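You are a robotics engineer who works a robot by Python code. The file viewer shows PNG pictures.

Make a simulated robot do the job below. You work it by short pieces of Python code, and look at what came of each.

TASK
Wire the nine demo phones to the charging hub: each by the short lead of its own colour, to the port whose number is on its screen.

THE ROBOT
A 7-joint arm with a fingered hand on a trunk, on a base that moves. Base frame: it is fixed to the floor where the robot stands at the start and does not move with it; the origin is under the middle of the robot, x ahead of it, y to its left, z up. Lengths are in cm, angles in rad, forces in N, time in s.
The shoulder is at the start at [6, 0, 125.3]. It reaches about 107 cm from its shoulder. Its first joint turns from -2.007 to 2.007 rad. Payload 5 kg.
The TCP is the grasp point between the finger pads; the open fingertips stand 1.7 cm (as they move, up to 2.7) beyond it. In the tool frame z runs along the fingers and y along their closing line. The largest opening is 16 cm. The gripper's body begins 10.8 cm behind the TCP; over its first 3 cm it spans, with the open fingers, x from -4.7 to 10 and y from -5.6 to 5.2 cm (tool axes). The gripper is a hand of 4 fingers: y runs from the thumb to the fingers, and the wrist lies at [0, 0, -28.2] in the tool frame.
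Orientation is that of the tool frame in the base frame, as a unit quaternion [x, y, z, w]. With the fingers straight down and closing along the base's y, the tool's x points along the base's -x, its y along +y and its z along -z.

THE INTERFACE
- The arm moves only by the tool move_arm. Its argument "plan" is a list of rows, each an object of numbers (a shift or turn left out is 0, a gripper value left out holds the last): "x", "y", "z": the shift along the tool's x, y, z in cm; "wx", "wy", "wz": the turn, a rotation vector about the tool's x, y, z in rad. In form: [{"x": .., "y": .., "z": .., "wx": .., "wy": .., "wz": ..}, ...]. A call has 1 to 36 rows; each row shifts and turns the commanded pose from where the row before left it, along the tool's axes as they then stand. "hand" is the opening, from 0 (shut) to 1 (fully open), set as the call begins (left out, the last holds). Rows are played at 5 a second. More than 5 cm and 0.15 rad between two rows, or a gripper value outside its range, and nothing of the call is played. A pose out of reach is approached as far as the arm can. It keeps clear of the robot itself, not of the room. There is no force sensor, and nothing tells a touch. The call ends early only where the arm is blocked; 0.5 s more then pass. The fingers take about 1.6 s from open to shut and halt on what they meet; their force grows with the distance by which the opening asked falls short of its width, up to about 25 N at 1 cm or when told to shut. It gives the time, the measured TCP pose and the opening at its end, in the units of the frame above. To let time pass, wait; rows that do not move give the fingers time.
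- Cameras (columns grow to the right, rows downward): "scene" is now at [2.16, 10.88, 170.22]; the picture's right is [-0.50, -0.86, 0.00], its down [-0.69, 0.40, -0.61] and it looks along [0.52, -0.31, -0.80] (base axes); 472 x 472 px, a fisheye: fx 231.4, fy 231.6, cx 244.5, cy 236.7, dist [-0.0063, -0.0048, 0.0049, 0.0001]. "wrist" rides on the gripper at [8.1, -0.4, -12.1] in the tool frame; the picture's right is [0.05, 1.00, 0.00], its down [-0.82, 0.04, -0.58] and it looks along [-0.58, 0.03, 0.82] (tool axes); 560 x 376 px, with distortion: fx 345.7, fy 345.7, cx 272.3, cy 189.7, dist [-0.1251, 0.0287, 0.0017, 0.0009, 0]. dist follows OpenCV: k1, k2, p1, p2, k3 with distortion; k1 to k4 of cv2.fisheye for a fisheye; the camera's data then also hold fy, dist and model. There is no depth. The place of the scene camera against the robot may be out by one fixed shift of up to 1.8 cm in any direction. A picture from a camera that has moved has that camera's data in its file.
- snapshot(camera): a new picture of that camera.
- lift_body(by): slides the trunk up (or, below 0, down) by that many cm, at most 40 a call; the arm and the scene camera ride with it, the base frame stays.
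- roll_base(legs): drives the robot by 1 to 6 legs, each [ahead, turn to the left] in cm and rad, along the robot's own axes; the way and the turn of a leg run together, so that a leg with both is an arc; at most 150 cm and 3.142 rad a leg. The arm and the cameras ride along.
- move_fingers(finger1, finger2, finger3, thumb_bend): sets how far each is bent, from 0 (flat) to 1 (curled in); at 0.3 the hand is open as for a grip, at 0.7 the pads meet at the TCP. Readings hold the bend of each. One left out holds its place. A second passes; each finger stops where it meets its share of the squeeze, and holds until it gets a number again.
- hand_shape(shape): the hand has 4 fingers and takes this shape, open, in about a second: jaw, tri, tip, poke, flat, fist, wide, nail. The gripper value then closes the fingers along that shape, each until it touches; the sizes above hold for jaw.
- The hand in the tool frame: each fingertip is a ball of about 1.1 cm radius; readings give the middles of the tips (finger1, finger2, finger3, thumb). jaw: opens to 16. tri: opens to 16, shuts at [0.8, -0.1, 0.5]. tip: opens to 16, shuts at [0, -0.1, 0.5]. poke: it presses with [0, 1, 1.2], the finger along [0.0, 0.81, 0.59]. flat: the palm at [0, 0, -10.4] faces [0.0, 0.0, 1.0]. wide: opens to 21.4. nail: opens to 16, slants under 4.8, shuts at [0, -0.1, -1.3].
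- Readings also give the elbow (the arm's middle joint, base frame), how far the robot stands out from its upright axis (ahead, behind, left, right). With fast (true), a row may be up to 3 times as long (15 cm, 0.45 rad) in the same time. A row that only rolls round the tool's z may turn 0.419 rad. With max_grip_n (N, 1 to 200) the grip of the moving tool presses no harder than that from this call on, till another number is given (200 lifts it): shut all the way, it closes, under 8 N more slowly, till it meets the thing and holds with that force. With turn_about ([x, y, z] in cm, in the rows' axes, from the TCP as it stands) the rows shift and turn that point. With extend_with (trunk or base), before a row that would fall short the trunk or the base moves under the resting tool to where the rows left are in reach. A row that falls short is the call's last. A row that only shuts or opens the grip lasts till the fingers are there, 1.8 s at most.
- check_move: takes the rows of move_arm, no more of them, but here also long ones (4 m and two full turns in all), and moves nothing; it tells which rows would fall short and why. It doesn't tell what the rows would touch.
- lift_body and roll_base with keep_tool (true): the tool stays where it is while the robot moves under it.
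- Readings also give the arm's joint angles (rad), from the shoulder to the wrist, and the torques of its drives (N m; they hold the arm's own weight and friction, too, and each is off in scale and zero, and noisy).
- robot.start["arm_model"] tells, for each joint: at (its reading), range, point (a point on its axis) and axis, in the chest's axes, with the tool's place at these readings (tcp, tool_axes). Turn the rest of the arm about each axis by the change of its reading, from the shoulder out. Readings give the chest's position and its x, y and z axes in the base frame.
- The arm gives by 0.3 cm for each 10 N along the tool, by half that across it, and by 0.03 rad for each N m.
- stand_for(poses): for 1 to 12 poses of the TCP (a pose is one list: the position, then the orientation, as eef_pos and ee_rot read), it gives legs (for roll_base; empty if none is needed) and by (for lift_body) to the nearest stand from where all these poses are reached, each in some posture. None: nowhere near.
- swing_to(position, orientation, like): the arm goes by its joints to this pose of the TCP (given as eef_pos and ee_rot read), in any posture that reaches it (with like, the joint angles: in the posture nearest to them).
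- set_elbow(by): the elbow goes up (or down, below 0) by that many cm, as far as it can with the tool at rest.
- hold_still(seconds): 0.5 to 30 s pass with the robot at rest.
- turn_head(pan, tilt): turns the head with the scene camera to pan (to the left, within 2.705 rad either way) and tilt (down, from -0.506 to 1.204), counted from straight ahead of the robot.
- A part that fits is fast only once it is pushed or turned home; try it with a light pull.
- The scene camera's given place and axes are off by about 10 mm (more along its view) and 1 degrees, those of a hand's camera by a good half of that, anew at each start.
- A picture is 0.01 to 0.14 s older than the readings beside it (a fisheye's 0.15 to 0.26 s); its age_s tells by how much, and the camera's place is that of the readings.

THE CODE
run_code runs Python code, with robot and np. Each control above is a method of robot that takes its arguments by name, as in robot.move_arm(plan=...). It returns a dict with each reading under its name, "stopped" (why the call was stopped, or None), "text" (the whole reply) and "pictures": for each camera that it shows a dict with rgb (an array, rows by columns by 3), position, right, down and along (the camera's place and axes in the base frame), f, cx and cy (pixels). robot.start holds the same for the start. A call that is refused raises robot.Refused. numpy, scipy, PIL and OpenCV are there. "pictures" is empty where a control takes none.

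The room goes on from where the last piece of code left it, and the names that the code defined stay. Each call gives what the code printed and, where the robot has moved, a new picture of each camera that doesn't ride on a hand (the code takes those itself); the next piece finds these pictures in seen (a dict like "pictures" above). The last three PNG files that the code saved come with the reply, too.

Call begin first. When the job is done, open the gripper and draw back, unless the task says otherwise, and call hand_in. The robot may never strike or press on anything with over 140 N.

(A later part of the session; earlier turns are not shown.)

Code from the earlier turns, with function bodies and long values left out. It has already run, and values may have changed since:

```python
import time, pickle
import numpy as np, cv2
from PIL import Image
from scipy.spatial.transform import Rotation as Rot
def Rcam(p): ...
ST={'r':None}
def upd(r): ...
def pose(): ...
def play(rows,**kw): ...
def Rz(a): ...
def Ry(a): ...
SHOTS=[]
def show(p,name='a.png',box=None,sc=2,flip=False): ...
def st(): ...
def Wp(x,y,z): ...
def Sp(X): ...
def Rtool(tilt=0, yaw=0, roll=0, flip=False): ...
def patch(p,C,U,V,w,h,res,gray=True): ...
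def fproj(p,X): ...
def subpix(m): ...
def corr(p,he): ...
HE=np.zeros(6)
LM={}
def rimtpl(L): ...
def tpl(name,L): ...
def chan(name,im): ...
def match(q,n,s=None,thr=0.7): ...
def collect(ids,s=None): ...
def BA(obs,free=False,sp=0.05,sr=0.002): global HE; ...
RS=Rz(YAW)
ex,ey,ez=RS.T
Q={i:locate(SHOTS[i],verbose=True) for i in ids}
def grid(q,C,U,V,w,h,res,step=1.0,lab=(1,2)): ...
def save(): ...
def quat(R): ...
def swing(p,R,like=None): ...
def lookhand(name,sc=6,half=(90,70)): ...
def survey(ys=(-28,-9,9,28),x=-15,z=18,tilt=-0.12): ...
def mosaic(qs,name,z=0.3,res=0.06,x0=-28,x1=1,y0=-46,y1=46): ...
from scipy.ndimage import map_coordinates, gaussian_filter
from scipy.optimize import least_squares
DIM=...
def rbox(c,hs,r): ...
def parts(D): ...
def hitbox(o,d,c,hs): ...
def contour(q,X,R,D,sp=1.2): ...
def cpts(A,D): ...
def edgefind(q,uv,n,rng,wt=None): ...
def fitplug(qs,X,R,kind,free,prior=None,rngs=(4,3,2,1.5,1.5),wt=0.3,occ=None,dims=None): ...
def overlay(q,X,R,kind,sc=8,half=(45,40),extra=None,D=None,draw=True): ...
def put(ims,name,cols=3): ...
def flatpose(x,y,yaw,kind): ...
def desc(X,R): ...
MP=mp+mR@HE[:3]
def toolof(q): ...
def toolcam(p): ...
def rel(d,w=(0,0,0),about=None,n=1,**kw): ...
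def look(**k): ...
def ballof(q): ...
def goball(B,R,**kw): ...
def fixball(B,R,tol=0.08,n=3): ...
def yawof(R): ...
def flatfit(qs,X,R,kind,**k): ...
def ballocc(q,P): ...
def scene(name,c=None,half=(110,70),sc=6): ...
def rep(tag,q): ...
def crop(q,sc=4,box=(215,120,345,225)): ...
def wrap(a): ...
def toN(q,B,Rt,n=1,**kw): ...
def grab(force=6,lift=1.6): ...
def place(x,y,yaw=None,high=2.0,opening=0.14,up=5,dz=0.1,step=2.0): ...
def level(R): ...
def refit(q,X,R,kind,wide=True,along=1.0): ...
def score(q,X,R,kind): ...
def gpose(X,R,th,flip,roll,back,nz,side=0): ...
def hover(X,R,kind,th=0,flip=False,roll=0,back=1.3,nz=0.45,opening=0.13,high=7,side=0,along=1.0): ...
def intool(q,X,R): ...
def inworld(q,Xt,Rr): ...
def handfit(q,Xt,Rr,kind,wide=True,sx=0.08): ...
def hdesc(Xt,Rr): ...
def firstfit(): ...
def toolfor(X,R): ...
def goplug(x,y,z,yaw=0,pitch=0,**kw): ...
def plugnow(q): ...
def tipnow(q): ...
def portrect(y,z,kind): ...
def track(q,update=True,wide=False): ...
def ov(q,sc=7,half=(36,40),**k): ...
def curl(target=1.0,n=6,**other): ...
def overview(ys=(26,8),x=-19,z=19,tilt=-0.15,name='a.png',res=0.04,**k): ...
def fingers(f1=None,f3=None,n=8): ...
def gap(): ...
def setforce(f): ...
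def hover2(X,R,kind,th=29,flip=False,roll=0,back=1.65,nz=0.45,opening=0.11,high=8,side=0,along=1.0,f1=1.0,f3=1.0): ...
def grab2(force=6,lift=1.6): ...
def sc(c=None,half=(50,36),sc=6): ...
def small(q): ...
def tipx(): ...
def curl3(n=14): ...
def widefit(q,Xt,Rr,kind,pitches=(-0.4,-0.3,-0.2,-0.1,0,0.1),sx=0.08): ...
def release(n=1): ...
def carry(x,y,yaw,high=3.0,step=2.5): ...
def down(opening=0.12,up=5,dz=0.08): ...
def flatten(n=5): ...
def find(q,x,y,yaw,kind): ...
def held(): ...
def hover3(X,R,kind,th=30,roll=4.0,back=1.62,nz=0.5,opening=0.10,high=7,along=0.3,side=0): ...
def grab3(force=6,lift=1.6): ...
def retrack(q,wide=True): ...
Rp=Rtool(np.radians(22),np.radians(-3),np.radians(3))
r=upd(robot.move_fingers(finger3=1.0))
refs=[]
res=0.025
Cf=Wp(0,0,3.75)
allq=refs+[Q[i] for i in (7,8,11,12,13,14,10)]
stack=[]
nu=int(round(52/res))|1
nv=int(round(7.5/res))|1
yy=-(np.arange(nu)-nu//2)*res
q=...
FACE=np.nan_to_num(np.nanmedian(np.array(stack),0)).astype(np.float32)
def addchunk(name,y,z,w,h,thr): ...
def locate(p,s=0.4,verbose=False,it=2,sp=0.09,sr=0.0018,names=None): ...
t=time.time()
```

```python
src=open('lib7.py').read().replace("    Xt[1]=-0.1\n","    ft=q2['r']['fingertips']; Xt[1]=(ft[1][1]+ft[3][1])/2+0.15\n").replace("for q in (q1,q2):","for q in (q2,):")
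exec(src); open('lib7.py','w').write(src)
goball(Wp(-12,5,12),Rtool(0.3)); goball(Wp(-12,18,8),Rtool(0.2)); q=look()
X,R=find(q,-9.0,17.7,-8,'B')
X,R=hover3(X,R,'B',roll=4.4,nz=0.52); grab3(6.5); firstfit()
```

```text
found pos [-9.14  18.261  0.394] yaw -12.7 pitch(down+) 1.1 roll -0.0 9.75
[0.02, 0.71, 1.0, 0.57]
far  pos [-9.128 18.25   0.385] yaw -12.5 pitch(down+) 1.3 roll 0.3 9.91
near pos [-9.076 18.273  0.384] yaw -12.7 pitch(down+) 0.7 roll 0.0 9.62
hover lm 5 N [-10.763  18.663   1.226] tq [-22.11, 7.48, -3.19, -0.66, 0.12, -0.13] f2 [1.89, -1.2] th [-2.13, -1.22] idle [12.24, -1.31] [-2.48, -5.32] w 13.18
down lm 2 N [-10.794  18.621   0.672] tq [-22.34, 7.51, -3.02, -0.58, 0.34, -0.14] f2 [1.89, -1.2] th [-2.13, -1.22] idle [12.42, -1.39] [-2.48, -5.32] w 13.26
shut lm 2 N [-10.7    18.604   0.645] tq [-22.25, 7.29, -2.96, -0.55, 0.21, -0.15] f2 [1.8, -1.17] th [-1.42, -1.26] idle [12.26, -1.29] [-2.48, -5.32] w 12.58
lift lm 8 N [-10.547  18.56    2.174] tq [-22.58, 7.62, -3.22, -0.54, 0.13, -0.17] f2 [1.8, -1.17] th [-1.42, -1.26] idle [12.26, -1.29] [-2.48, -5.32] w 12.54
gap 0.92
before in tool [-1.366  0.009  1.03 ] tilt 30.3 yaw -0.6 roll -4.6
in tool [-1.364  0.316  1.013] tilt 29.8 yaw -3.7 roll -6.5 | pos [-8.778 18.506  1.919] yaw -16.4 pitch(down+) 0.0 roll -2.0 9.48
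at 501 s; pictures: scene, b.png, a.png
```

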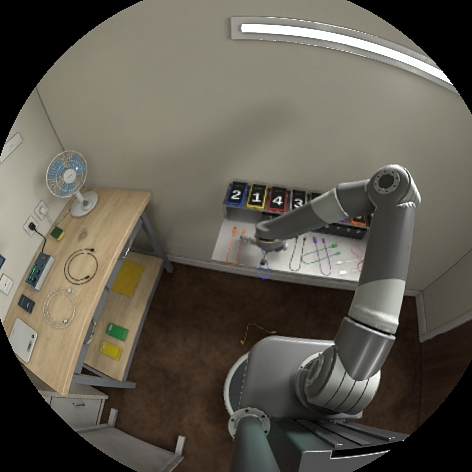

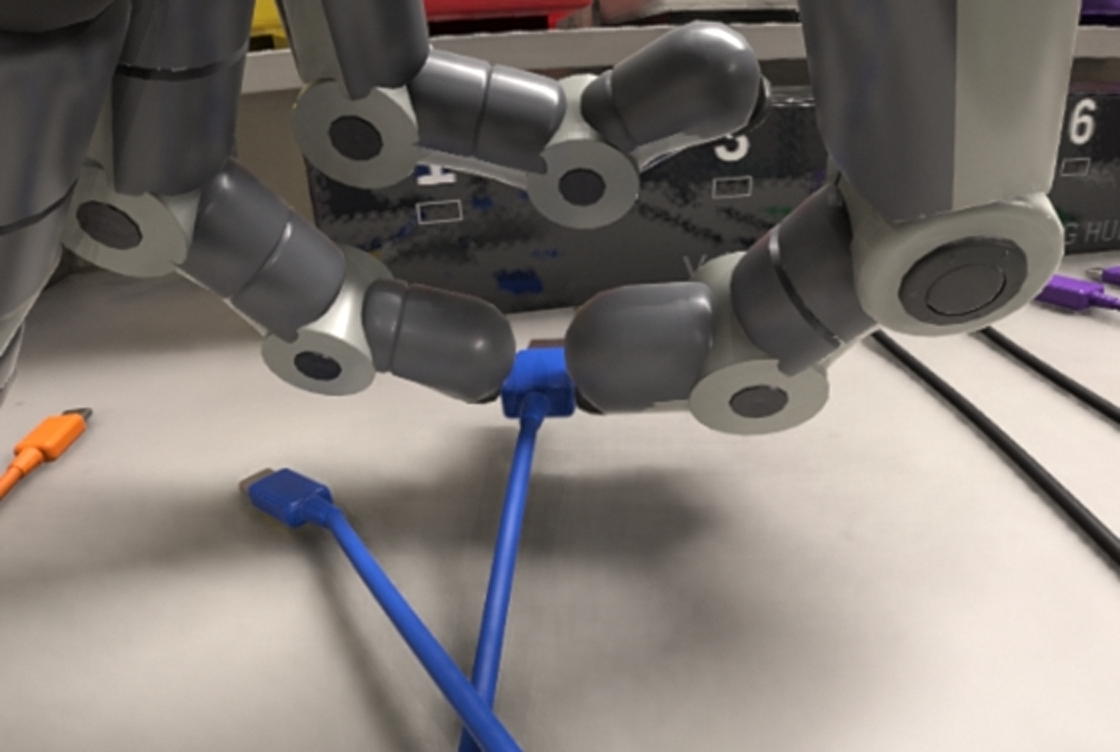

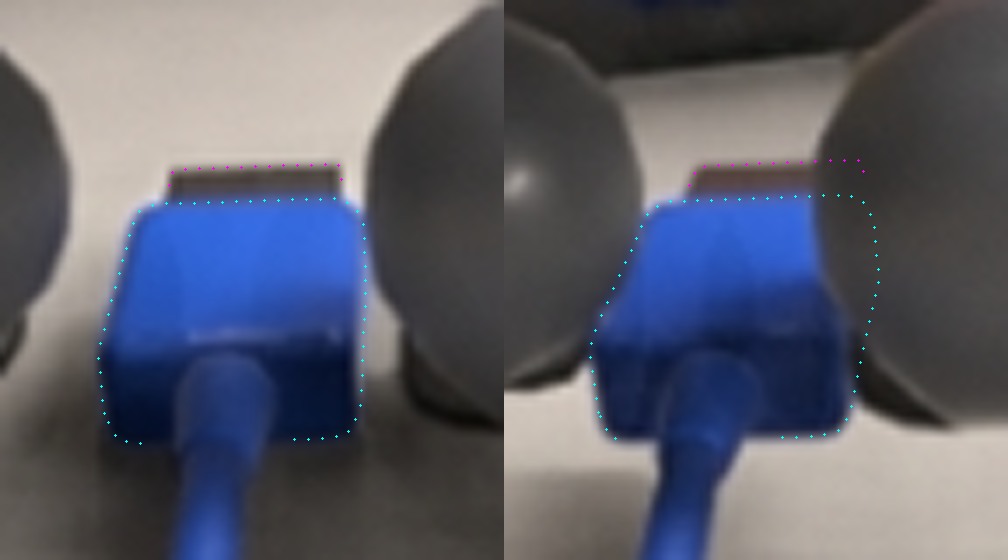

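```python
lib='''
def tiperr(q,x):
    G=ST['G']; T,R=tipnow(q); d=np.array([x,*G['port']])-Sp(T); w=RS.T@Rot.from_matrix(RS@R.T).as_rotvec(); return d,w
def tipmove(q,d,w=(0,0,0),n=1):
    G=ST['G']; p0,R0=pose(); return rel(d,w,about=p0+R0@(G['Xt']+G['Rr'][:,0]*DIM[G['kind']]['l']),n=n)
def servo(x,tol=0.03,n=8,gain=0.8,v=True):
    for i in range(n+1):
        q=look(); d,w=tiperr(q,x)
        if v: print('  servo',i,'lm',q['nlm'],'tip',Sp(tipnow(q)[0]),'rot',np.degrees(w).round(1))
        if (abs(d[1:]).max()<tol and abs(d[0])<0.12 and abs(w).max()<0.012) or i==n: break
        g=1.0 if abs(d).max()>0.25 else gain
        dd=d*g; dd[0]*=abs(d[0])>0.08
        tipmove(q,dd,w*(abs(w).max()>0.006))
    return q
'''
open('lib10.py','w').write(lib); exec(lib)
G=ST['G']; G['port']=(15.6,4.0)
goplug(-7,16.5,4,-5,step=2); q=look(); track(q,False); o=[ov(q)]
goplug(-2,15.6,4,0,step=2); q=look(); track(q,False); o.append(ov(q))
q=servo(-0.3); track(q,False); o.append(ov(q))
put(o,'a.png'); show(q,'b.png',flip=True)
```

```text
track in tool [-1.366  0.367  1.017] tilt 29.4 yaw -2.3 roll -4.2 tip shift [-0.001  0.073  0.012] 8.62
  track in tool [-1.351  0.42   1.046] tilt 28.7 yaw -1.1 roll -1.8 tip shift [-0.003  0.146 -0.003] 6.54
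  servo 0 lm 4 tip [-1.095 15.632  4.091] rot [ 0.2  0.4 -0. ]
  servo 1 lm 4 tip [-0.35  15.492  4.073] rot [-0.3 -0.2  0. ]
  servo 2 lm 4 tip [-0.299 15.524  3.885] rot [-0.3 -0.1  0. ]
  servo 3 lm 4 tip [-0.334 15.645  4.099] rot [-0.3 -0.1 -0. ]
  servo 4 lm 4 tip [-0.329 15.65   3.986] rot [-0.3 -0.1  0. ]
  servo 5 lm 4 tip [-0.305 15.542  3.971] rot [-0.3 -0.1 -0. ]
  servo 6 lm 3 tip [-0.306 15.666  3.927] rot [-0.1 -0.1  0.1]
  servo 7 lm 4 tip [-0.362 15.52   4.023] rot [-0.2 -0.1 -0. ]
  servo 8 lm 4 tip [-0.387 15.647  3.951] rot [-0.3 -0.1  0. ]
  track in tool [-1.375  0.376  1.   ] tilt 27.7 yaw -2.6 roll -3.3 tip shift [-0.002  0.072  0.058] 6.55
at 509 s; pictures: scene, a.png, b.png
```

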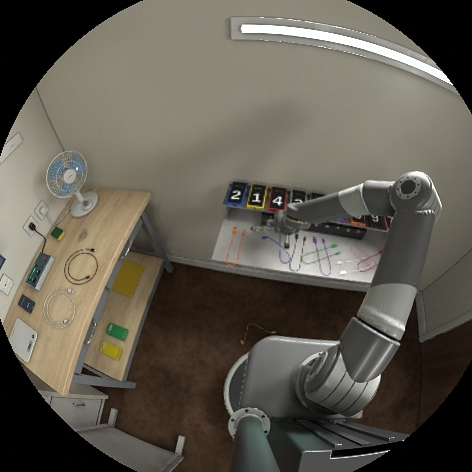

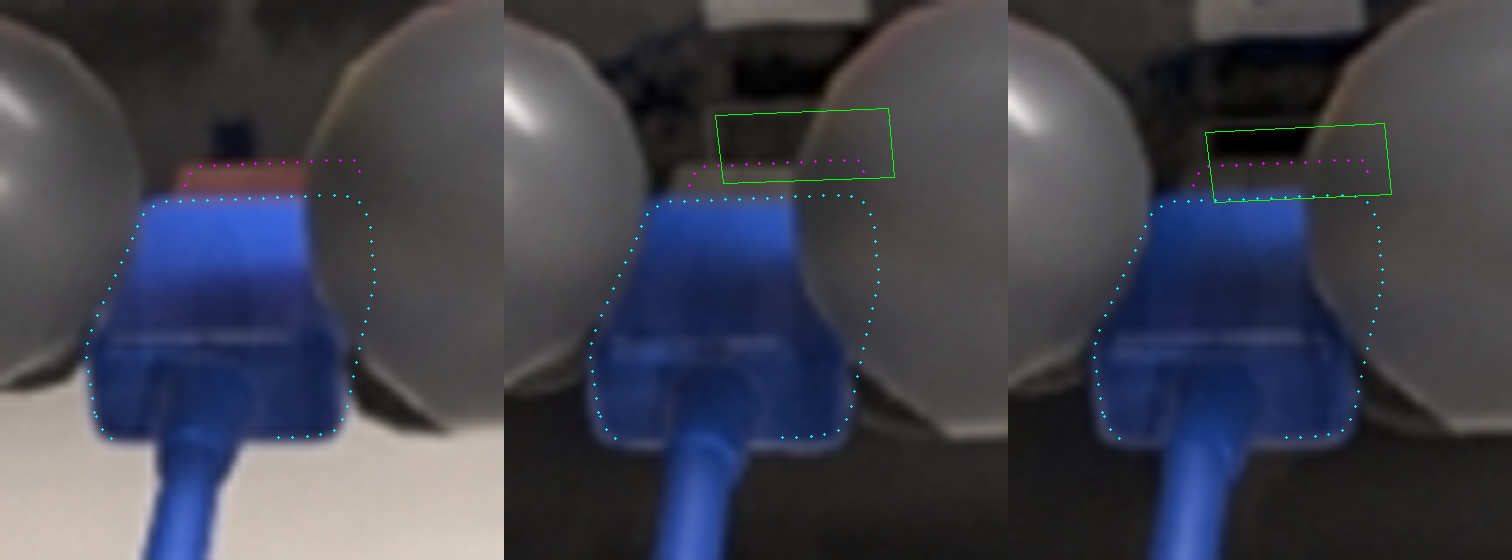

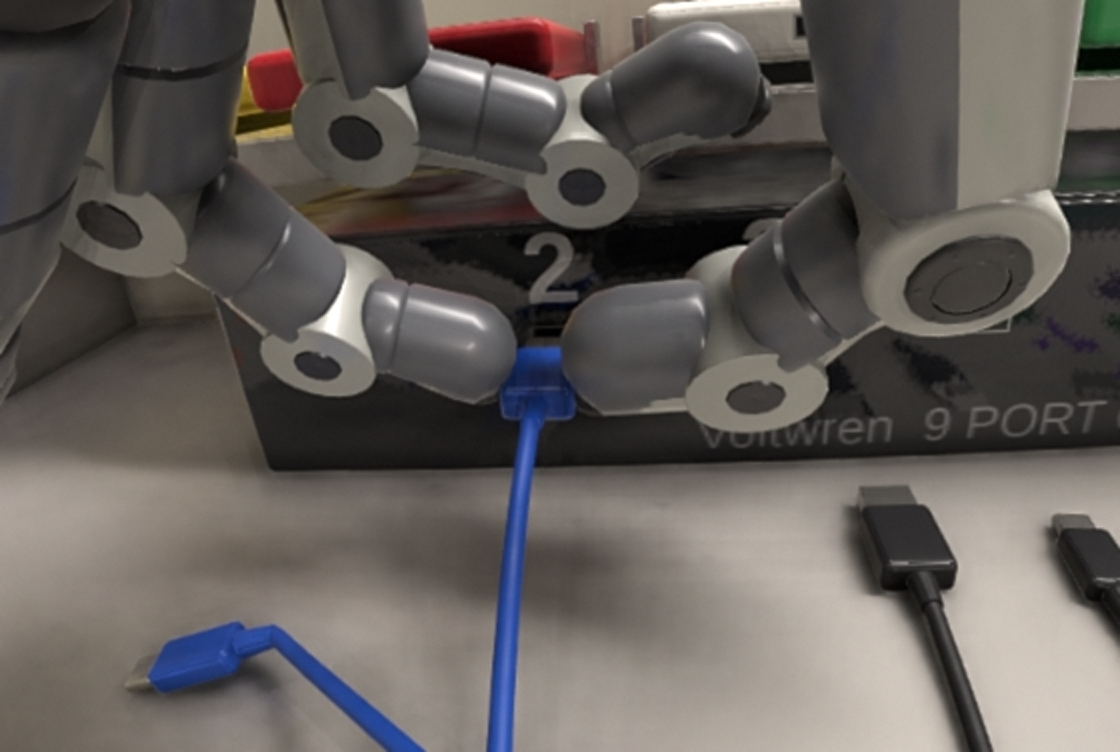

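```python
src=open('lib3.py').read().replace("np.clip(b/35,0,1)","np.clip(b/EW,0,1)")
src=src.replace("    T=lambda uv:","    g=min(3.0,200/max(20,np.percentile(im.max(2),93))); im=np.clip(im.astype(np.float32)*max(1,g),0,255).astype(np.uint8)\n    T=lambda uv:")
dim={k:dict(v) for k,v in DIM.items()}; open('lib3.py','w').write(src); exec(src); DIM.update(dim); EW=16
q=look(); retrack(q); retrack(q,False); o=[ov(q,draw=False),ov(q)]
q=servo(-0.25,gain=0.45,n=6); track(q,False); o.append(ov(q))
put(o,'a.png')
```

```text
retrack in tool [-1.384  0.336  0.975] tilt 27.5 yaw -3.6 roll -5.4 tip shift [-0.003  0.011  0.081] 6.61
  retrack in tool [-1.383  0.334  0.972] tilt 27.5 yaw -3.7 roll -5.5 tip shift [-0.003 -0.003  0.002] 6.61
  servo 0 lm 4 tip [-0.396 15.669  4.037] rot [-1.5  2.2  0.2]
  servo 1 lm 4 tip [-0.39  15.596  4.049] rot [ 0.3 -0.2 -0.3]
  servo 2 lm 4 tip [-0.268 15.603  4.015] rot [ 0.4 -0.1 -0.1]
  track in tool [-1.384  0.351  0.968] tilt 27.2 yaw -3.1 roll -5.5 tip shift [-0.001  0.026  0.01 ] 6.73
at 510 s; pictures: scene, a.png
```

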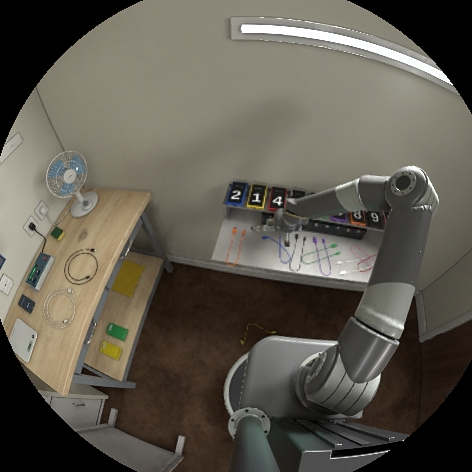

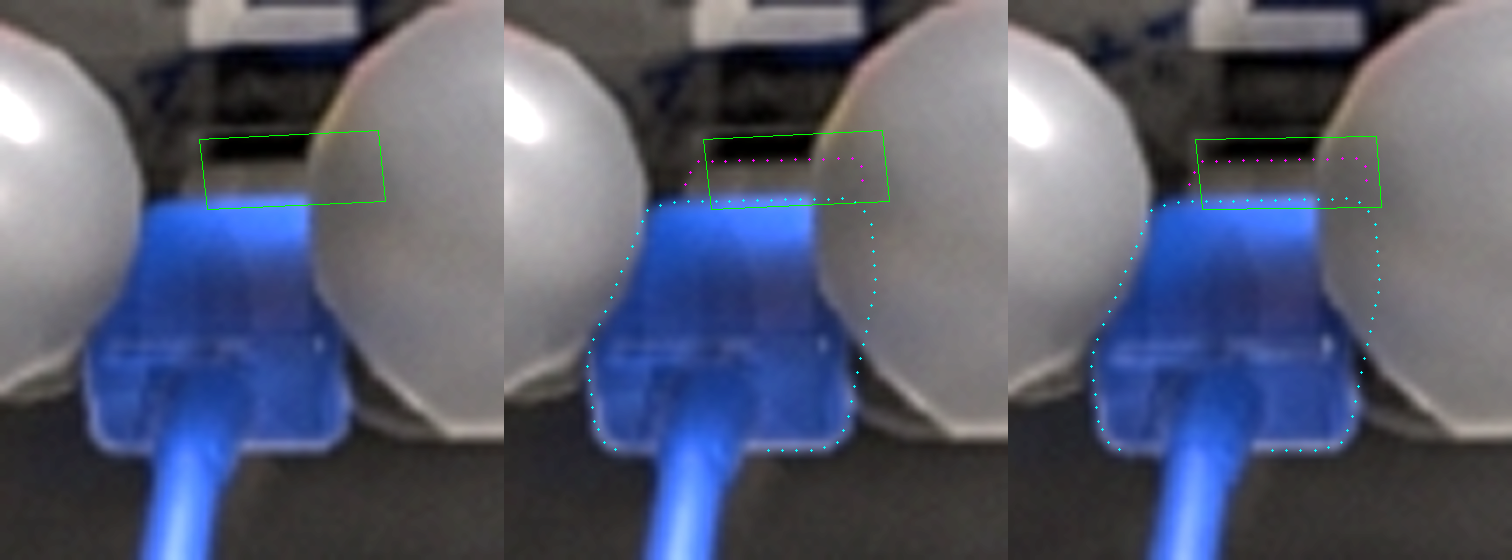

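```python
def push(steps,d=0.2,lat=(0,0)):
    o=[]
    for i in range(steps):
        rel((d,lat[0],lat[1])); q=look(); T,R=tipnow(q)
        print('push',i,'lm',q['nlm'],'tip',Sp(T),'rot',np.degrees(tiperr(q,0)[1]).round(1),'tq',ST['r']['joint torques']); track(q,False); o.append(ov(q,5))
    return o
o=push(4); put(o,'a.png',4)
```

```text
push 0 lm 4 tip [-0.047 15.65   3.949] rot [ 0.5 -0.1 -0.2] tq [0.42, -24.75, 7.19, -5.48, -0.42, -0.17, -0.09]
  track in tool [-1.371  0.425  1.005] tilt 27.3 yaw -1.1 roll -1.8 tip shift [-0.002  0.135 -0.019] 5.85
push 1 lm 4 tip [ 0.162 15.619  3.928] rot [ 0.5 -0.2 -0.2] tq [0.04, -24.32, 7.09, -5.86, -0.31, -0.21, -0.12]
  track in tool [-1.396  0.373  0.95 ] tilt 26.2 yaw -2.4 roll -5.7 tip shift [-0.001  0.054  0.05 ] 6.04
push 2 lm 4 tip [ 0.211 15.607  3.934] rot [ 0.5 -0.2 -0.2] tq [-0.04, -25.39, 7.53, -7.0, -0.64, -0.43, -0.12]
  track in tool [-1.391  0.392  0.962] tilt 25.9 yaw -2.1 roll -3.1 tip shift [-0.001  0.08   0.045] 5.55
push 3 lm 4 tip [ 0.459 15.655  3.909] rot [ 0.5 -0.2 -0.1] tq [0.43, -25.55, 7.66, -6.91, -0.71, -0.4, -0.07]
  track in tool [-1.36   0.383  1.02 ] tilt 25.2 yaw -3.1 roll -4.8 tip shift [-0.001  0.059 -0.011] 5.79
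at 513 s; pictures: scene, a.png
```

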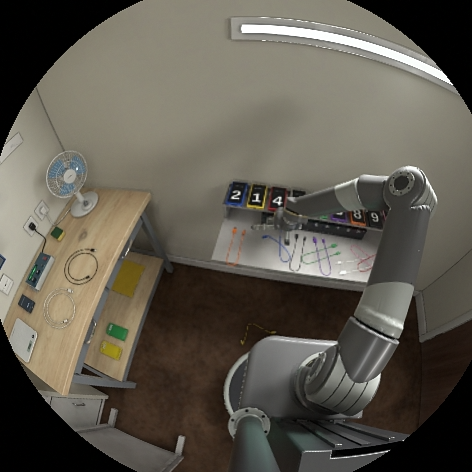

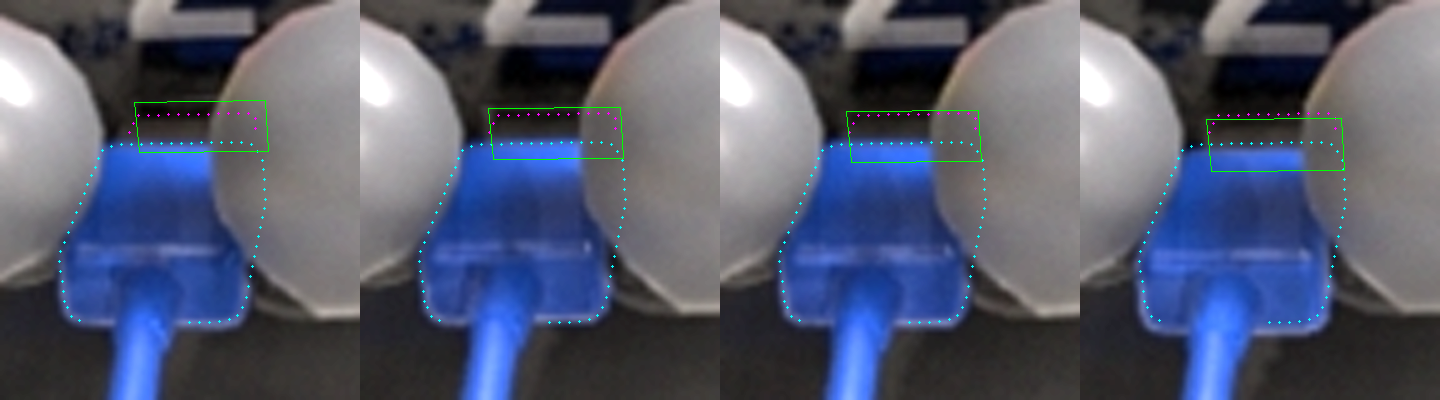

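```python
def setdepth(q,xt):
    """slide the in-hand estimate along the line of sight so that the tip is at x=xt"""
    G=ST['G']; X,R=plugnow(q); T,_=tipnow(q); c=X-R[:,0]*1.0; v=c-q['position']; v/=np.linalg.norm(v)
    X=X+v*(xt-Sp(T)[0])/(v@ex); G['Xt'],G['Rr']=intool(q,X,R)
q=ST['q']; retrack(q,False); setdepth(q,0.08); retrack(q,True); setdepth(q,0.08); print(desc(*tipnow(q)))
o=[ov(q)]
rel((-0.8,0,0)); q=look(); retrack(q,False); print(desc(*tipnow(q))); o.append(ov(q))
q=servo(-0.2,gain=0.45,n=8); track(q,False); o.append(ov(q))
put(o,'a.png')
```

```text
retrack in tool [-1.36   0.383  1.02 ] tilt 25.2 yaw -3.1 roll -4.8 tip shift [-0.002  0.059 -0.011] 5.79
  retrack in tool [-1.103  0.535  0.71 ] tilt 27.5 yaw 3.5 roll -1.3 tip shift [-0.009  0.293 -0.062] 5.91
pos [ 0.08  15.936  4.033] yaw 7.3 pitch(down+) -0.4 roll 3.7
  retrack in tool [-1.076  0.566  0.769] tilt 28.1 yaw 4.1 roll 1.6 tip shift [-0.004  0.043 -0.069] 6.32
pos [-0.667 15.979  4.03 ] yaw 8.0 pitch(down+) 0.1 roll 6.6
  servo 0 lm 4 tip [-0.667 15.979  4.03 ] rot [-6.6 -0.5 -8. ]
  servo 1 lm 8 tip [-0.103 15.552  4.008] rot [-0.3 -0.1  0.4]
  servo 2 lm 9 tip [-0.265 15.504  3.988] rot [ 0.2  0.1 -0.2]
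  servo 3 lm 9 tip [-0.261 15.519  4.003] rot [ 0.2  0.1 -0.3]
  servo 4 lm 10 tip [-0.237 15.527  4.094] rot [ 0.2  0.2 -0.2]
  servo 5 lm 11 tip [-0.233 15.532  4.092] rot [ 0.2  0.2 -0.2]
  servo 6 lm 8 tip [-0.257 15.631  3.982] rot [ 0.2  0.1 -0.3]
  servo 7 lm 9 tip [-0.229 15.654  4.047] rot [ 0.2  0.  -0.3]
  servo 8 lm 7 tip [-0.214 15.654  3.923] rot [ 0.2  0.1 -0.2]
  track in tool [-1.079  0.6    0.752] tilt 27.7 yaw 5.2 roll 1.1 tip shift [-0.003  0.051  0.022] 6.76
at 518 s; pictures: scene, a.png
```

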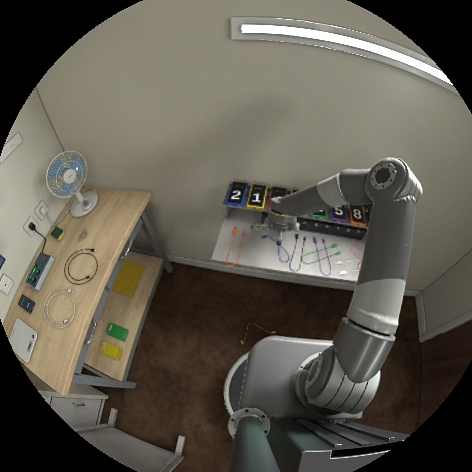

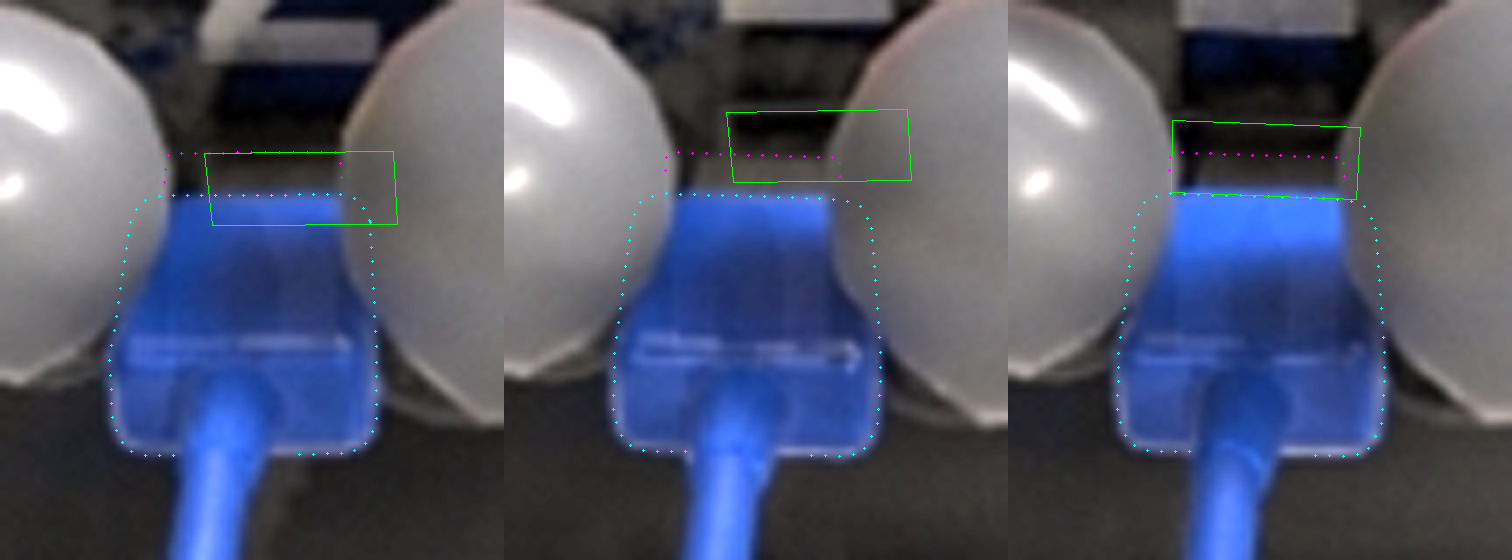

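```python
def ballocc(q,P,mg=0.09):
    t,R=toolof(q);ft=q['r']['fingertips'];w=np.ones(len(P));o=q['position']
    d=P-o;L=np.linalg.norm(d,axis=1);d=d/L[:,None]
    for c,r in((ft[1],1.06+mg),(ft[3],1.22+mg)):
        c=t+R@(np.array([0,c[1]+0.06,c[2]]));s=d@(c-o);m=np.linalg.norm(o+d*s[:,None]-c,axis=1)
        w*=~((m<r)&(s-np.sqrt(np.maximum(r*r-m*m,0))<L+0.15))
    return w
G=ST['G']
R0=np.diag([-1.,1,-1])@Rot.from_euler('YZX',[27.5,-2,-3.5],degrees=True).as_matrix()
G['Xt'],G['Rr']=np.array([-1.08,0.42,0.76]),R0
rel((-2,0,0)); goplug(-6,15.6,3.2,0,pitch=15,step=2); q=look(); retrack(q,False); retrack(q,False); o=[ov(q,draw=False),ov(q)]
goplug(-6,15.6,1.6,0,pitch=0,step=2); q=look(); retrack(q,False); o.append(ov(q))
put(o,'a.png')
```

```text
retrack in tool [-1.09   0.463  0.746] tilt 28.0 yaw 1.3 roll 0.2 tip shift [-0.001  0.094  0.016] 9.36
  retrack in tool [-1.089  0.501  0.746] tilt 28.0 yaw 2.3 roll 0.9 tip shift [ 0.001  0.056 -0.001] 9.39
  retrack in tool [-1.094  0.526  0.738] tilt 27.4 yaw 3.3 roll 1.3 tip shift [0.001 0.04  0.017] 8.08
at 520 s; pictures: scene, a.png
```

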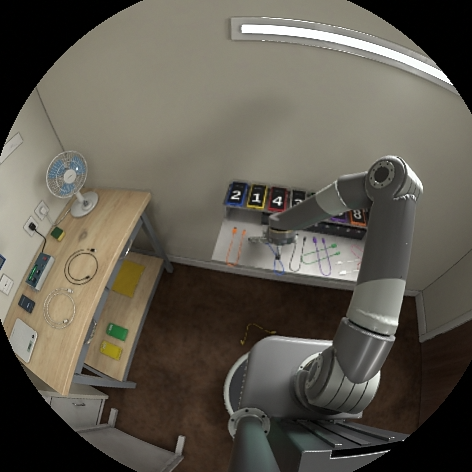

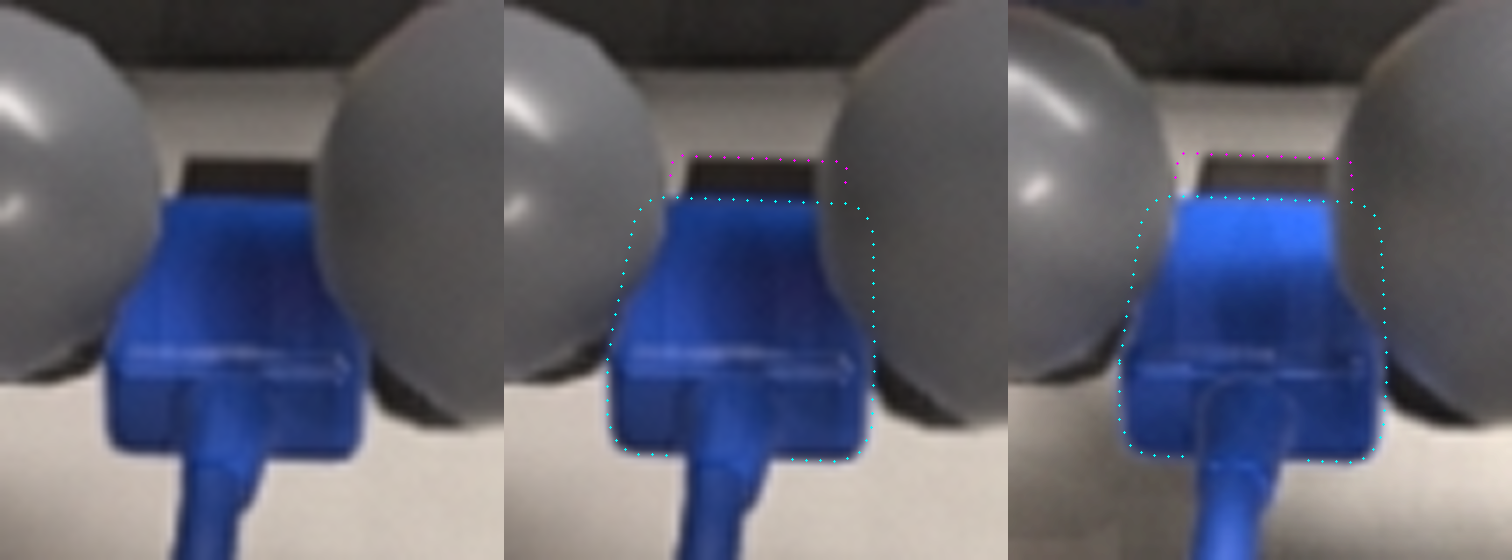

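```python
lib='''
def ballcirc(q):
    if 'circ' in q: return q['circ']
    c=toolcam(q); ft=q['r']['fingertips']; out=[]
    for t,rad,sg in((ft[1],1.04,-1),(ft[3],1.21,1)):
        t=np.array([0,t[1]+0.06,t[2]]); u=fproj(c,t)[0]; r=345.7*rad/np.linalg.norm(t-MP)
        a=np.radians(np.arange(-55,56,4)); n=np.c_[sg*np.cos(a),np.sin(a)]; x=np.array([*u,r])
        for rng in (4,2.5,2):
            uv=x[:2]+x[2]*n; off,w=edgefind(q,uv,n,rng); tg=uv+off[:,None]*n
            x=least_squares(lambda z:np.r_[rob((np.linalg.norm(tg-z[:2],axis=1)-z[2])*w/0.7),(z[:2]-u)/1.5,(z[2]-r)/0.15],x).x
        out.append((x,np.linalg.norm(t-MP),rad))
    q['circ']=out; return out
def balldist(q,uv):
    return np.min([np.linalg.norm(uv-x[:2],axis=-1)-x[2] for x,_,_ in ballcirc(q)],0)
def ballocc(q,P):
    if q['r']['shape'] not in('nail','fingers') or q['r']['fingertips'][1][1]>3: return np.ones(len(P))
    return (balldist(q,fproj(q,P))>-1.5).astype(float)
def edgefind2(q,uv,n,rng,wt,mask):
    from scipy.ndimage import gaussian_filter1d
    im=q['rgb'].astype(float);s=np.arange(-rng-1,rng+1.01,0.25)
    tg=np.c_[-n[:,1],n[:,0]];prof=0
    for a in(-0.6,0,0.6):
        p=uv[:,None]+s[None,:,None]*n[:,None]+a*tg[:,None]
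        prof=prof+np.stack([map_coordinates(im[...,c],[p[...,1],p[...,0]],order=1,mode='nearest') for c in range(3)],-1)/3
    g=prof[:,4:]-prof[:,:-4];s2=s[2:-2]
    lum=g.mean(-1,keepdims=True);ch=g-lum
    G=gaussian_filter1d(np.sqrt(3*lum[...,0]**2*wt+4*(ch**2).sum(-1)),1.2,axis=1)
    ok=np.ones(G.shape,bool)
    if mask: ok=balldist(q,uv[:,None]+s2[None,:,None]*n[:,None])>1.2
    pk=np.zeros(G.shape,bool); pk[:,1:-1]=(G[:,1:-1]>=G[:,2:])&(G[:,1:-1]>=G[:,:-2]); pk&=ok
    sc=G*np.exp(-s2**2/2/rng**2)*pk;i=np.clip(np.argmax(sc,1),1,len(s2)-2);r=np.arange(len(i))
    a,b,c=G[r,i-1],G[r,i],G[r,i+1]
    off=s2[i]+0.25*np.clip(0.5*(a-c)/(a-2*b+c-1e-9),-1,1)
    return off,np.clip(b/EW,0,1)*(abs(off)<rng)*pk[r,i]
def masked(q): return q['r']['shape'] in('nail','fingers') and q['r']['fingertips'][1][1]<3
def fitplug(qs,X,R,kind,free,prior=None,rngs=(4,3,2,1.5,1.5),wt=0.3,occ=None,dims=None,grow=0.0,fitgrow=False):
    X0,R0=X.copy(),R.copy();sg=np.array(free,float);idx=np.where(sg>0)[0];x=np.zeros(len(idx)+1);D=DIM[kind]
    def un(x):
        v=np.zeros(6);v[idx]=x[:len(idx)]
        return X0+R0@v[:3],R0@Rot.from_rotvec(v[3:]).as_matrix()
    for it,rng in enumerate(rngs):
        X,R=un(x);ob=[]
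        for q in qs:
            A=contour(q,X,R,D,1.0);M=cpts(A,D);uv=fproj(q,X+M@R.T);n=A[:,4:6]
            off,w=edgefind2(q,uv,n,rng,np.where(A[:,0]==0,wt,1)[:,None],occ is not None and masked(q))
            if occ is not None: w=w*occ(q,X+M@R.T)
            w=w*np.where((A[:,0]==1)&(abs(n[:,0])>0.7),1.8,1)
            ob.append((q,M,uv+off[:,None]*n,n,w,A[:,0]==0))
        c=max(0.4,rng/3.5)
        def f(x):
            X,R=un(x)
            return np.concatenate([rob((((fproj(q,X+M@R.T)-t)*n).sum(1)+(grow+x[-1])*b)/c)*w*c/0.4 for q,M,t,n,w,b in ob]+[x[:-1]/sg[idx]*3,x[-1:]/(0.1 if fitgrow else 0.001)])
        r=least_squares(f,x,x_scale=0.05);x=r.x
    X,R=un(x);e=r.fun[:-len(x)]*0.4; ST['grow']=grow+x[-1]
    return X,R,D,float(np.median(abs(e[e!=0]))) if (e!=0).any() else 9
def score(q,X,R,kind):
    D=DIM[kind];A=contour(q,X,R,D);P=X+cpts(A,D)@R.T;uv=fproj(q,P);n=A[:,4:6];im=q['rgb'].astype(float)
    f=lambda p:np.stack([map_coordinates(im[...,c],[p[:,1],p[:,0]],order=1,mode='nearest') for c in range(3)],-1)
    g=f(uv+0.8*n)-f(uv-0.8*n);lum=g.mean(-1,keepdims=True)
    G=np.sqrt(3*lum[:,0]**2*0.6+4*((g-lum)**2).sum(-1));w=(balldist(q,uv)>1.2)*1. if masked(q) else np.ones(len(uv))
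    return float((np.sqrt(G)*w).sum()/(w.sum()+15))
def handfit(q,Xt,Rr,kind,wide=True,sx=0.08,grow=None):
    X,R=inworld(q,Xt,Rr); best=None
    starts=[(0,0,0,0)]+([(dy,0,0,0) for dy in(-.15,.15)]+[(0,dz,pt,0) for dz,pt in((-.1,0),(.1,0),(.05,-.08),(-.05,.06))]+[(1.5*a,0,0,a) for a in(-.07,.07)] if wide else [])
    for dy,dz,pt,yw in starts:
        Xn,Rn,D,e=fitplug([q],X+R@np.array([0,dy,dz]),R@Rz(yw)@Ry(pt),kind,[sx,.3,.3,.2,.2,.2],occ=ballocc,rngs=(3.5,2.5,1.5,1.5) if wide else (3,2,1.5),fitgrow=grow is None,grow=grow or 0)
        s=score(q,Xn,Rn,kind)
        if best is None or s>best[2]: best=(Xn,Rn,s,ST['grow'])
    X,R,s,ST['grow']=best
    return (*intool(q,X,R),X,R,s)
'''
open('lib11.py','w').write(lib); exec(lib)
q0=G['q'][0]; X,R,D,e=fitplug([q0],G['X'],G['R'],'B',[0.01,1,0.03,0.02,0.12,.5],occ=ballocc,rngs=(3,2,1.5),fitgrow=True); g0=ST['grow']; print('before',hdesc(*intool(q0,X,R)),'grow',g0)
qa,qb=locate(SHOTS[-2]),ST['q']; o=[]
for qq in (G['q'][2],qa,qb):
    Xt,Rr=np.array([-1.25,0.4,0.9]),R0
    for k in range(2): Xt,Rr,X,R,s=handfit(qq,Xt,Rr,'B',wide=k==0,sx=1.0,grow=g0)
    print(hdesc(Xt,Rr),s); o.append(overlay(qq,X,R,'B',7,(36,40)))
put(o,'a.png')
```

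```text
before in tool [-1.368  0.014  1.034] tilt 30.0 yaw -0.5 roll -4.6 grow -0.024731303332583884
in tool [-1.319  0.312  0.952] tilt 30.1 yaw -3.6 roll -6.3 8.406757748023585
in tool [-1.159  0.432  0.842] tilt 27.5 yaw -0.1 roll -0.2 8.422329182409031
in tool [-1.159  0.421  0.827] tilt 27.1 yaw -0.3 roll -0.3 7.3746590685916
at 520 s; pictures: a.png
```

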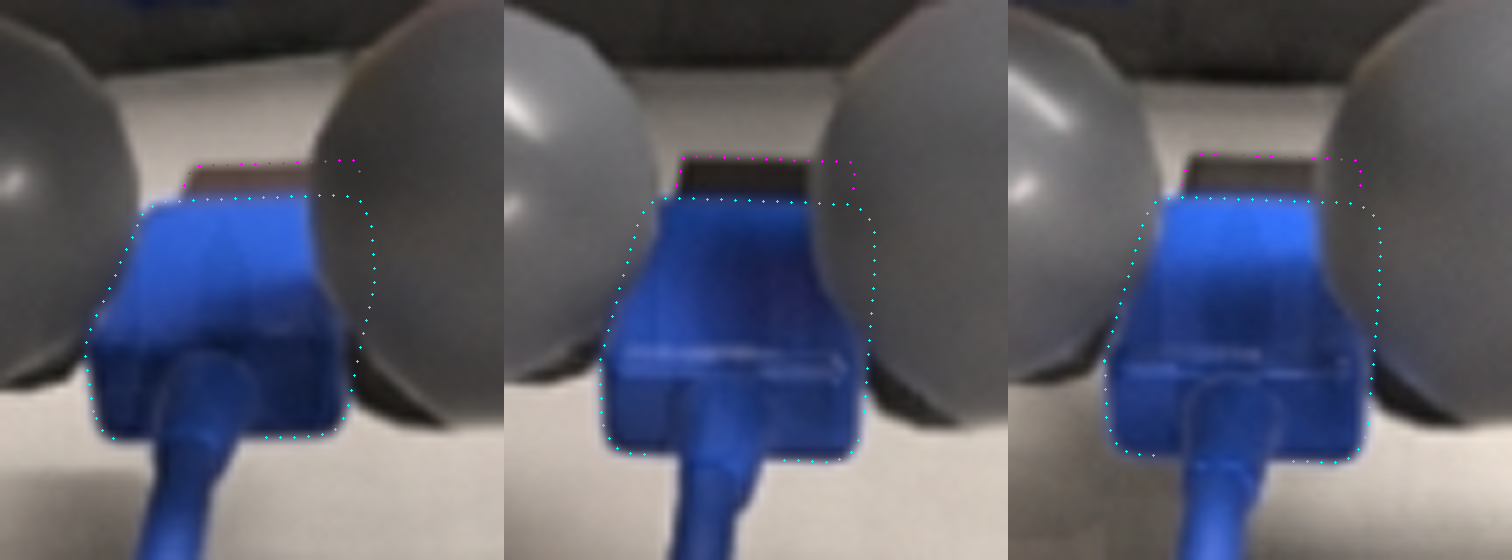

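```python
G=ST['G']
G['Xt']=np.array([-1.16,0.425,0.835]); G['Rr']=np.diag([-1.,1,-1])@Rot.from_euler('YZX',[27.3,-0.2,-0.25],degrees=True).as_matrix()
q=look(); rep('now',q); print(desc(*plugnow(q)))
a=ov(q)
track(q,update=False)
put([a],'a.png'); show(q,'b.png',flip=True); st()
```

```text
now lm 4 N [-7.564 15.255  1.85 ] tq [-23.88, 5.41, -4.88, -0.47, 0.24, -0.07] f2 [1.8, -1.17] th [-1.4, -1.32] idle [12.26, -1.29] [-2.48, -5.32] w 12.55
pos [-6.083 15.603  1.555] yaw -3.1 pitch(down+) -0.3 roll -0.8
  track in tool [-1.163  0.422  0.831] tilt 27.2 yaw -0.2 roll -0.3 tip shift [ 0.001 -0.003  0.006] 7.29
{'clock': 520.4, 'eef_pos': [75.86, -2.14, 86.82], 'gripper_width': 12.55, 'bend': [0.02, 0.71, 1.0, 0.63], 'joint angles': [0.246, 1.0, 0.635, 1.972, -2.185, 0.724, 0.23], 'elbow': [49.21, -18.2, 143.83]}
at 520 s; pictures: a.png, b.png
```

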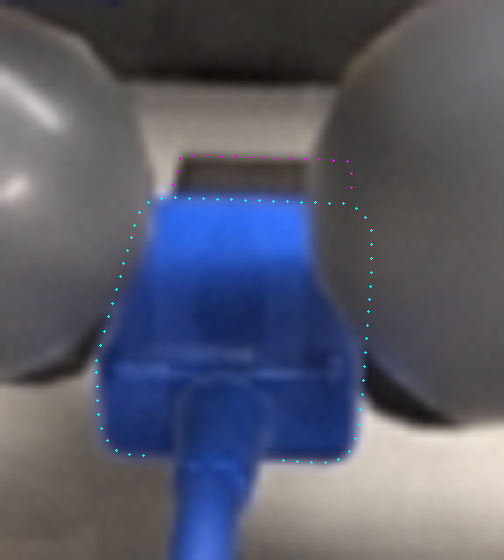

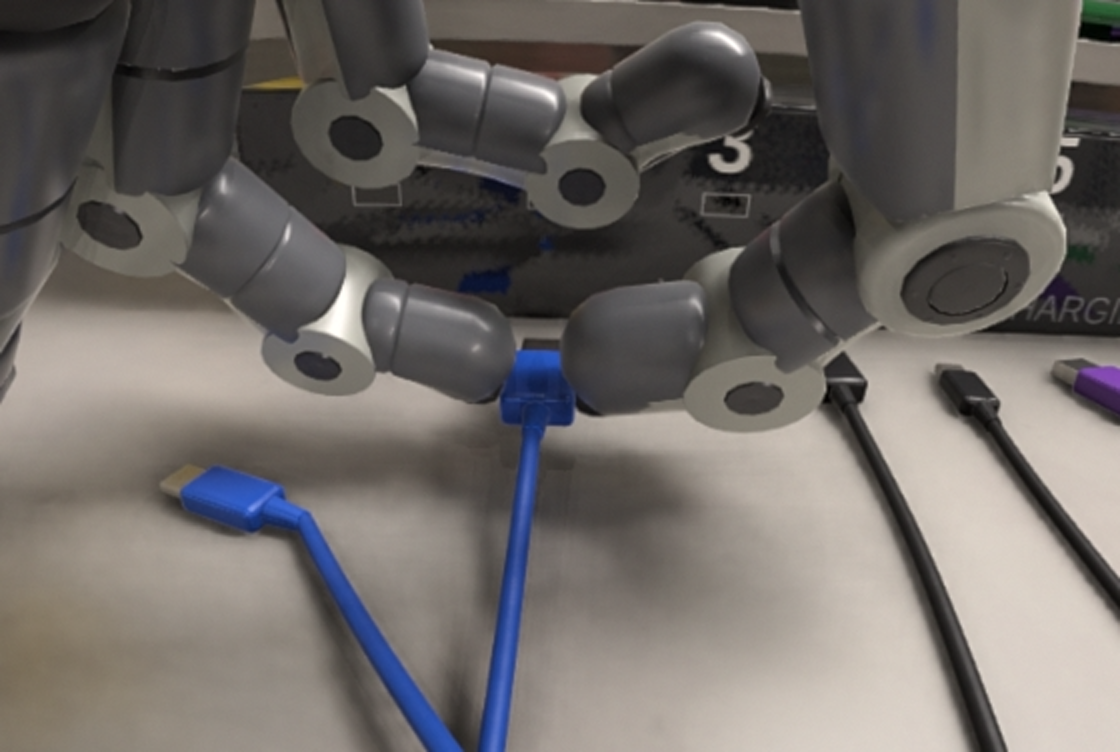

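```python
upd(robot.set_elbow(by=-8))
goplug(-4.5,15.6,4.0); goplug(-2.0,15.6,4.0)
q=servo(-0.8,gain=0.45,n=3); track(q,False)
q=servo(-0.25,gain=0.45,n=6); track(q,False); rep('at',q); st()
put([ov(q),ov(q,draw=False)],'a.png'); show(q,'b.png',flip=True)
```

```text
servo 0 lm 3 tip [-1.07  15.842  3.966] rot [0.1 0.2 0. ]
  servo 1 lm 5 tip [-0.787 15.536  4.092] rot [0.  0.1 0. ]
  servo 2 lm 4 tip [-0.805 15.49   4.073] rot [0.1 0.2 0.1]
  servo 3 lm 3 tip [-0.741 15.571  3.922] rot [0.1 0.1 0. ]
  track in tool [-1.165  0.434  0.823] tilt 25.6 yaw -0.0 roll -0.5 tip shift [-0.001  0.012  0.039] 6.24
  servo 0 lm 3 tip [-0.742 15.571  3.922] rot [0.1 0.1 0. ]
  servo 1 lm 5 tip [-0.324 15.49   3.963] rot [-0.   0.1  0.1]
  servo 2 lm 6 tip [-0.356 15.644  4.023] rot [0.1 0.2 0. ]
  servo 3 lm 6 tip [-0.346 15.593  4.028] rot [0.  0.2 0. ]
  track in tool [-1.187  0.375  0.781] tilt 25.0 yaw -1.9 roll -3.8 tip shift [-0.001 -0.077  0.097] 6.37
at lm 6 N [-2.715 15.163  4.316] tq [-23.93, 10.36, -3.66, -0.62, -0.21, -0.12] f2 [1.8, -1.17] th [-1.38, -1.4] idle [12.26, -1.29] [-2.48, -5.32] w 12.6
{'clock': 527.0, 'eef_pos': [80.47, -2.8, 89.27], 'gripper_width': 12.6, 'bend': [0.02, 0.71, 1.0, 0.64], 'joint angles': [0.525, 1.239, 1.014, 1.85, -2.22, 1.004, -0.288], 'elbow': [48.18, -28.29, 135.8]}
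at 527 s; pictures: scene, a.png, b.png
```

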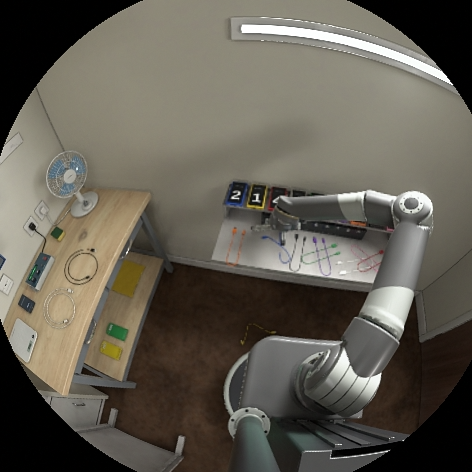

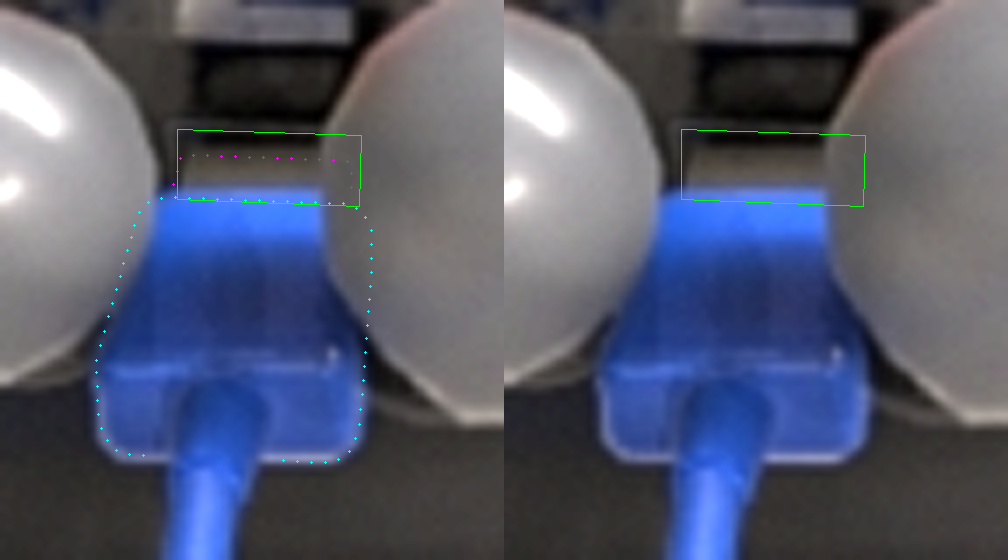

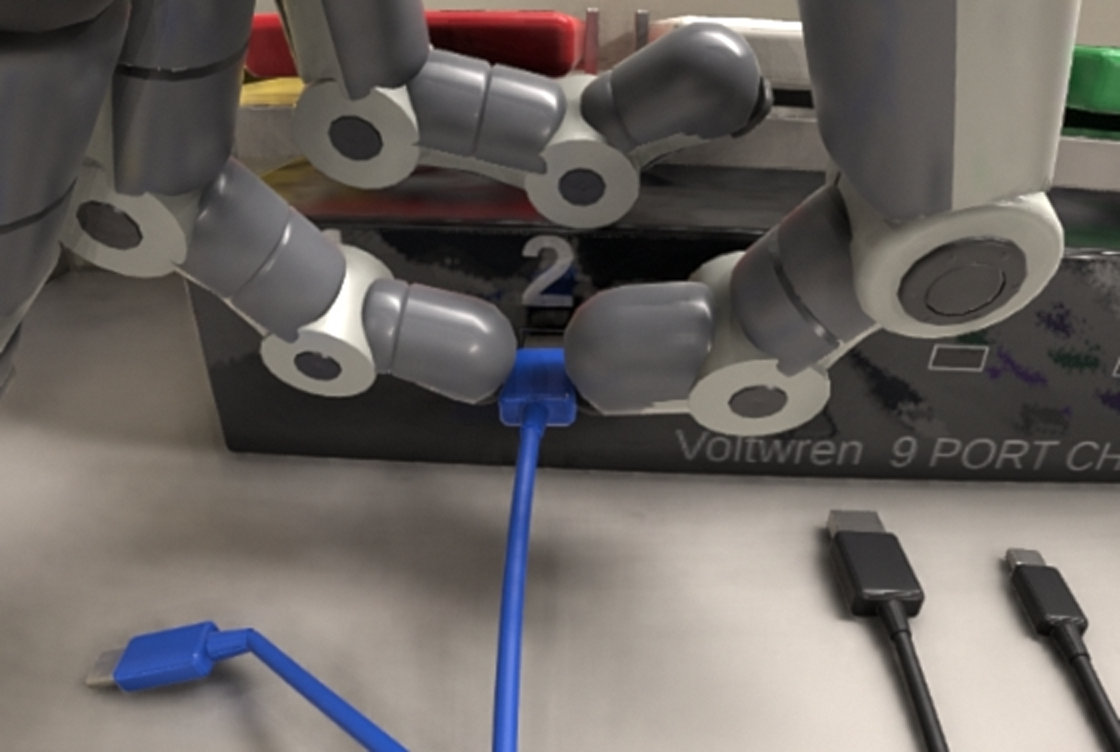

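```python
open('lib12.py','w').write('''
def ptrack(q,update=True,free=(0.005,0.03,0.08,0.015,0.15,0.015),v=True):
    G=ST['G']; X,R=plugnow(q); k=G['kind']; l=DIM[k]['l']; best=None
    for pt in (0,-0.04,0.04):
        R2=R@Ry(pt); c=X-R[:,0]*DIM[k]['L']*0.75; X2=c+R2@R.T@(X-c)
        Xn,Rn,D,e=fitplug([q],X2,R2,k,free,occ=ballocc,rngs=(3,2,1.5),fitgrow=True); s=score(q,Xn,Rn,k)
        if best is None or s>best[2]: best=(Xn,Rn,s)
    Xt,Rr=intool(q,*best[:2]); d=G['Rr'].T@(Xt+Rr[:,0]*l-G['Xt']-G['Rr'][:,0]*l)
    if v: print('  ptrack',hdesc(Xt,Rr),'tip shift',d,round(best[2],2))
    if update: G['Xt'],G['Rr']=Xt,Rr
    return d
'''); exec(open('lib12.py').read())
ptrack(q); a=ov(q)
q=servo(-0.25,gain=0.45,n=6); ptrack(q,False)
put([a,ov(q)],'a.png')
```

```text
ptrack in tool [-1.185  0.407  0.787] tilt 25.5 yaw -0.6 roll -0.6 tip shift [-0.    -0.025  0.082] 6.22
  servo 0 lm 6 tip [-0.345 15.566  4.108] rot [0.4 2.  0.5]
  servo 1 lm 5 tip [-0.176 15.466  4.004] rot [-0.  -0.3  0.5]
  servo 2 lm 5 tip [-0.19  15.492  4.006] rot [-0.1  0.1  0. ]
  servo 3 lm 6 tip [-0.269 15.662  4.086] rot [-0.1  0.2 -0.1]
  servo 4 lm 5 tip [-0.181 15.519  3.946] rot [-0.1  0.1 -0. ]
  servo 5 lm 5 tip [-0.184 15.534  3.954] rot [-0.1  0.2 -0. ]
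  servo 6 lm 5 tip [-0.362 15.658  4.079] rot [-0.2  0.3 -0.1]
  ptrack in tool [-1.197  0.409  0.766] tilt 24.4 yaw -0.7 roll -1.0 tip shift [0.002 0.001 0.043] 6.13
at 531 s; pictures: scene, a.png
```

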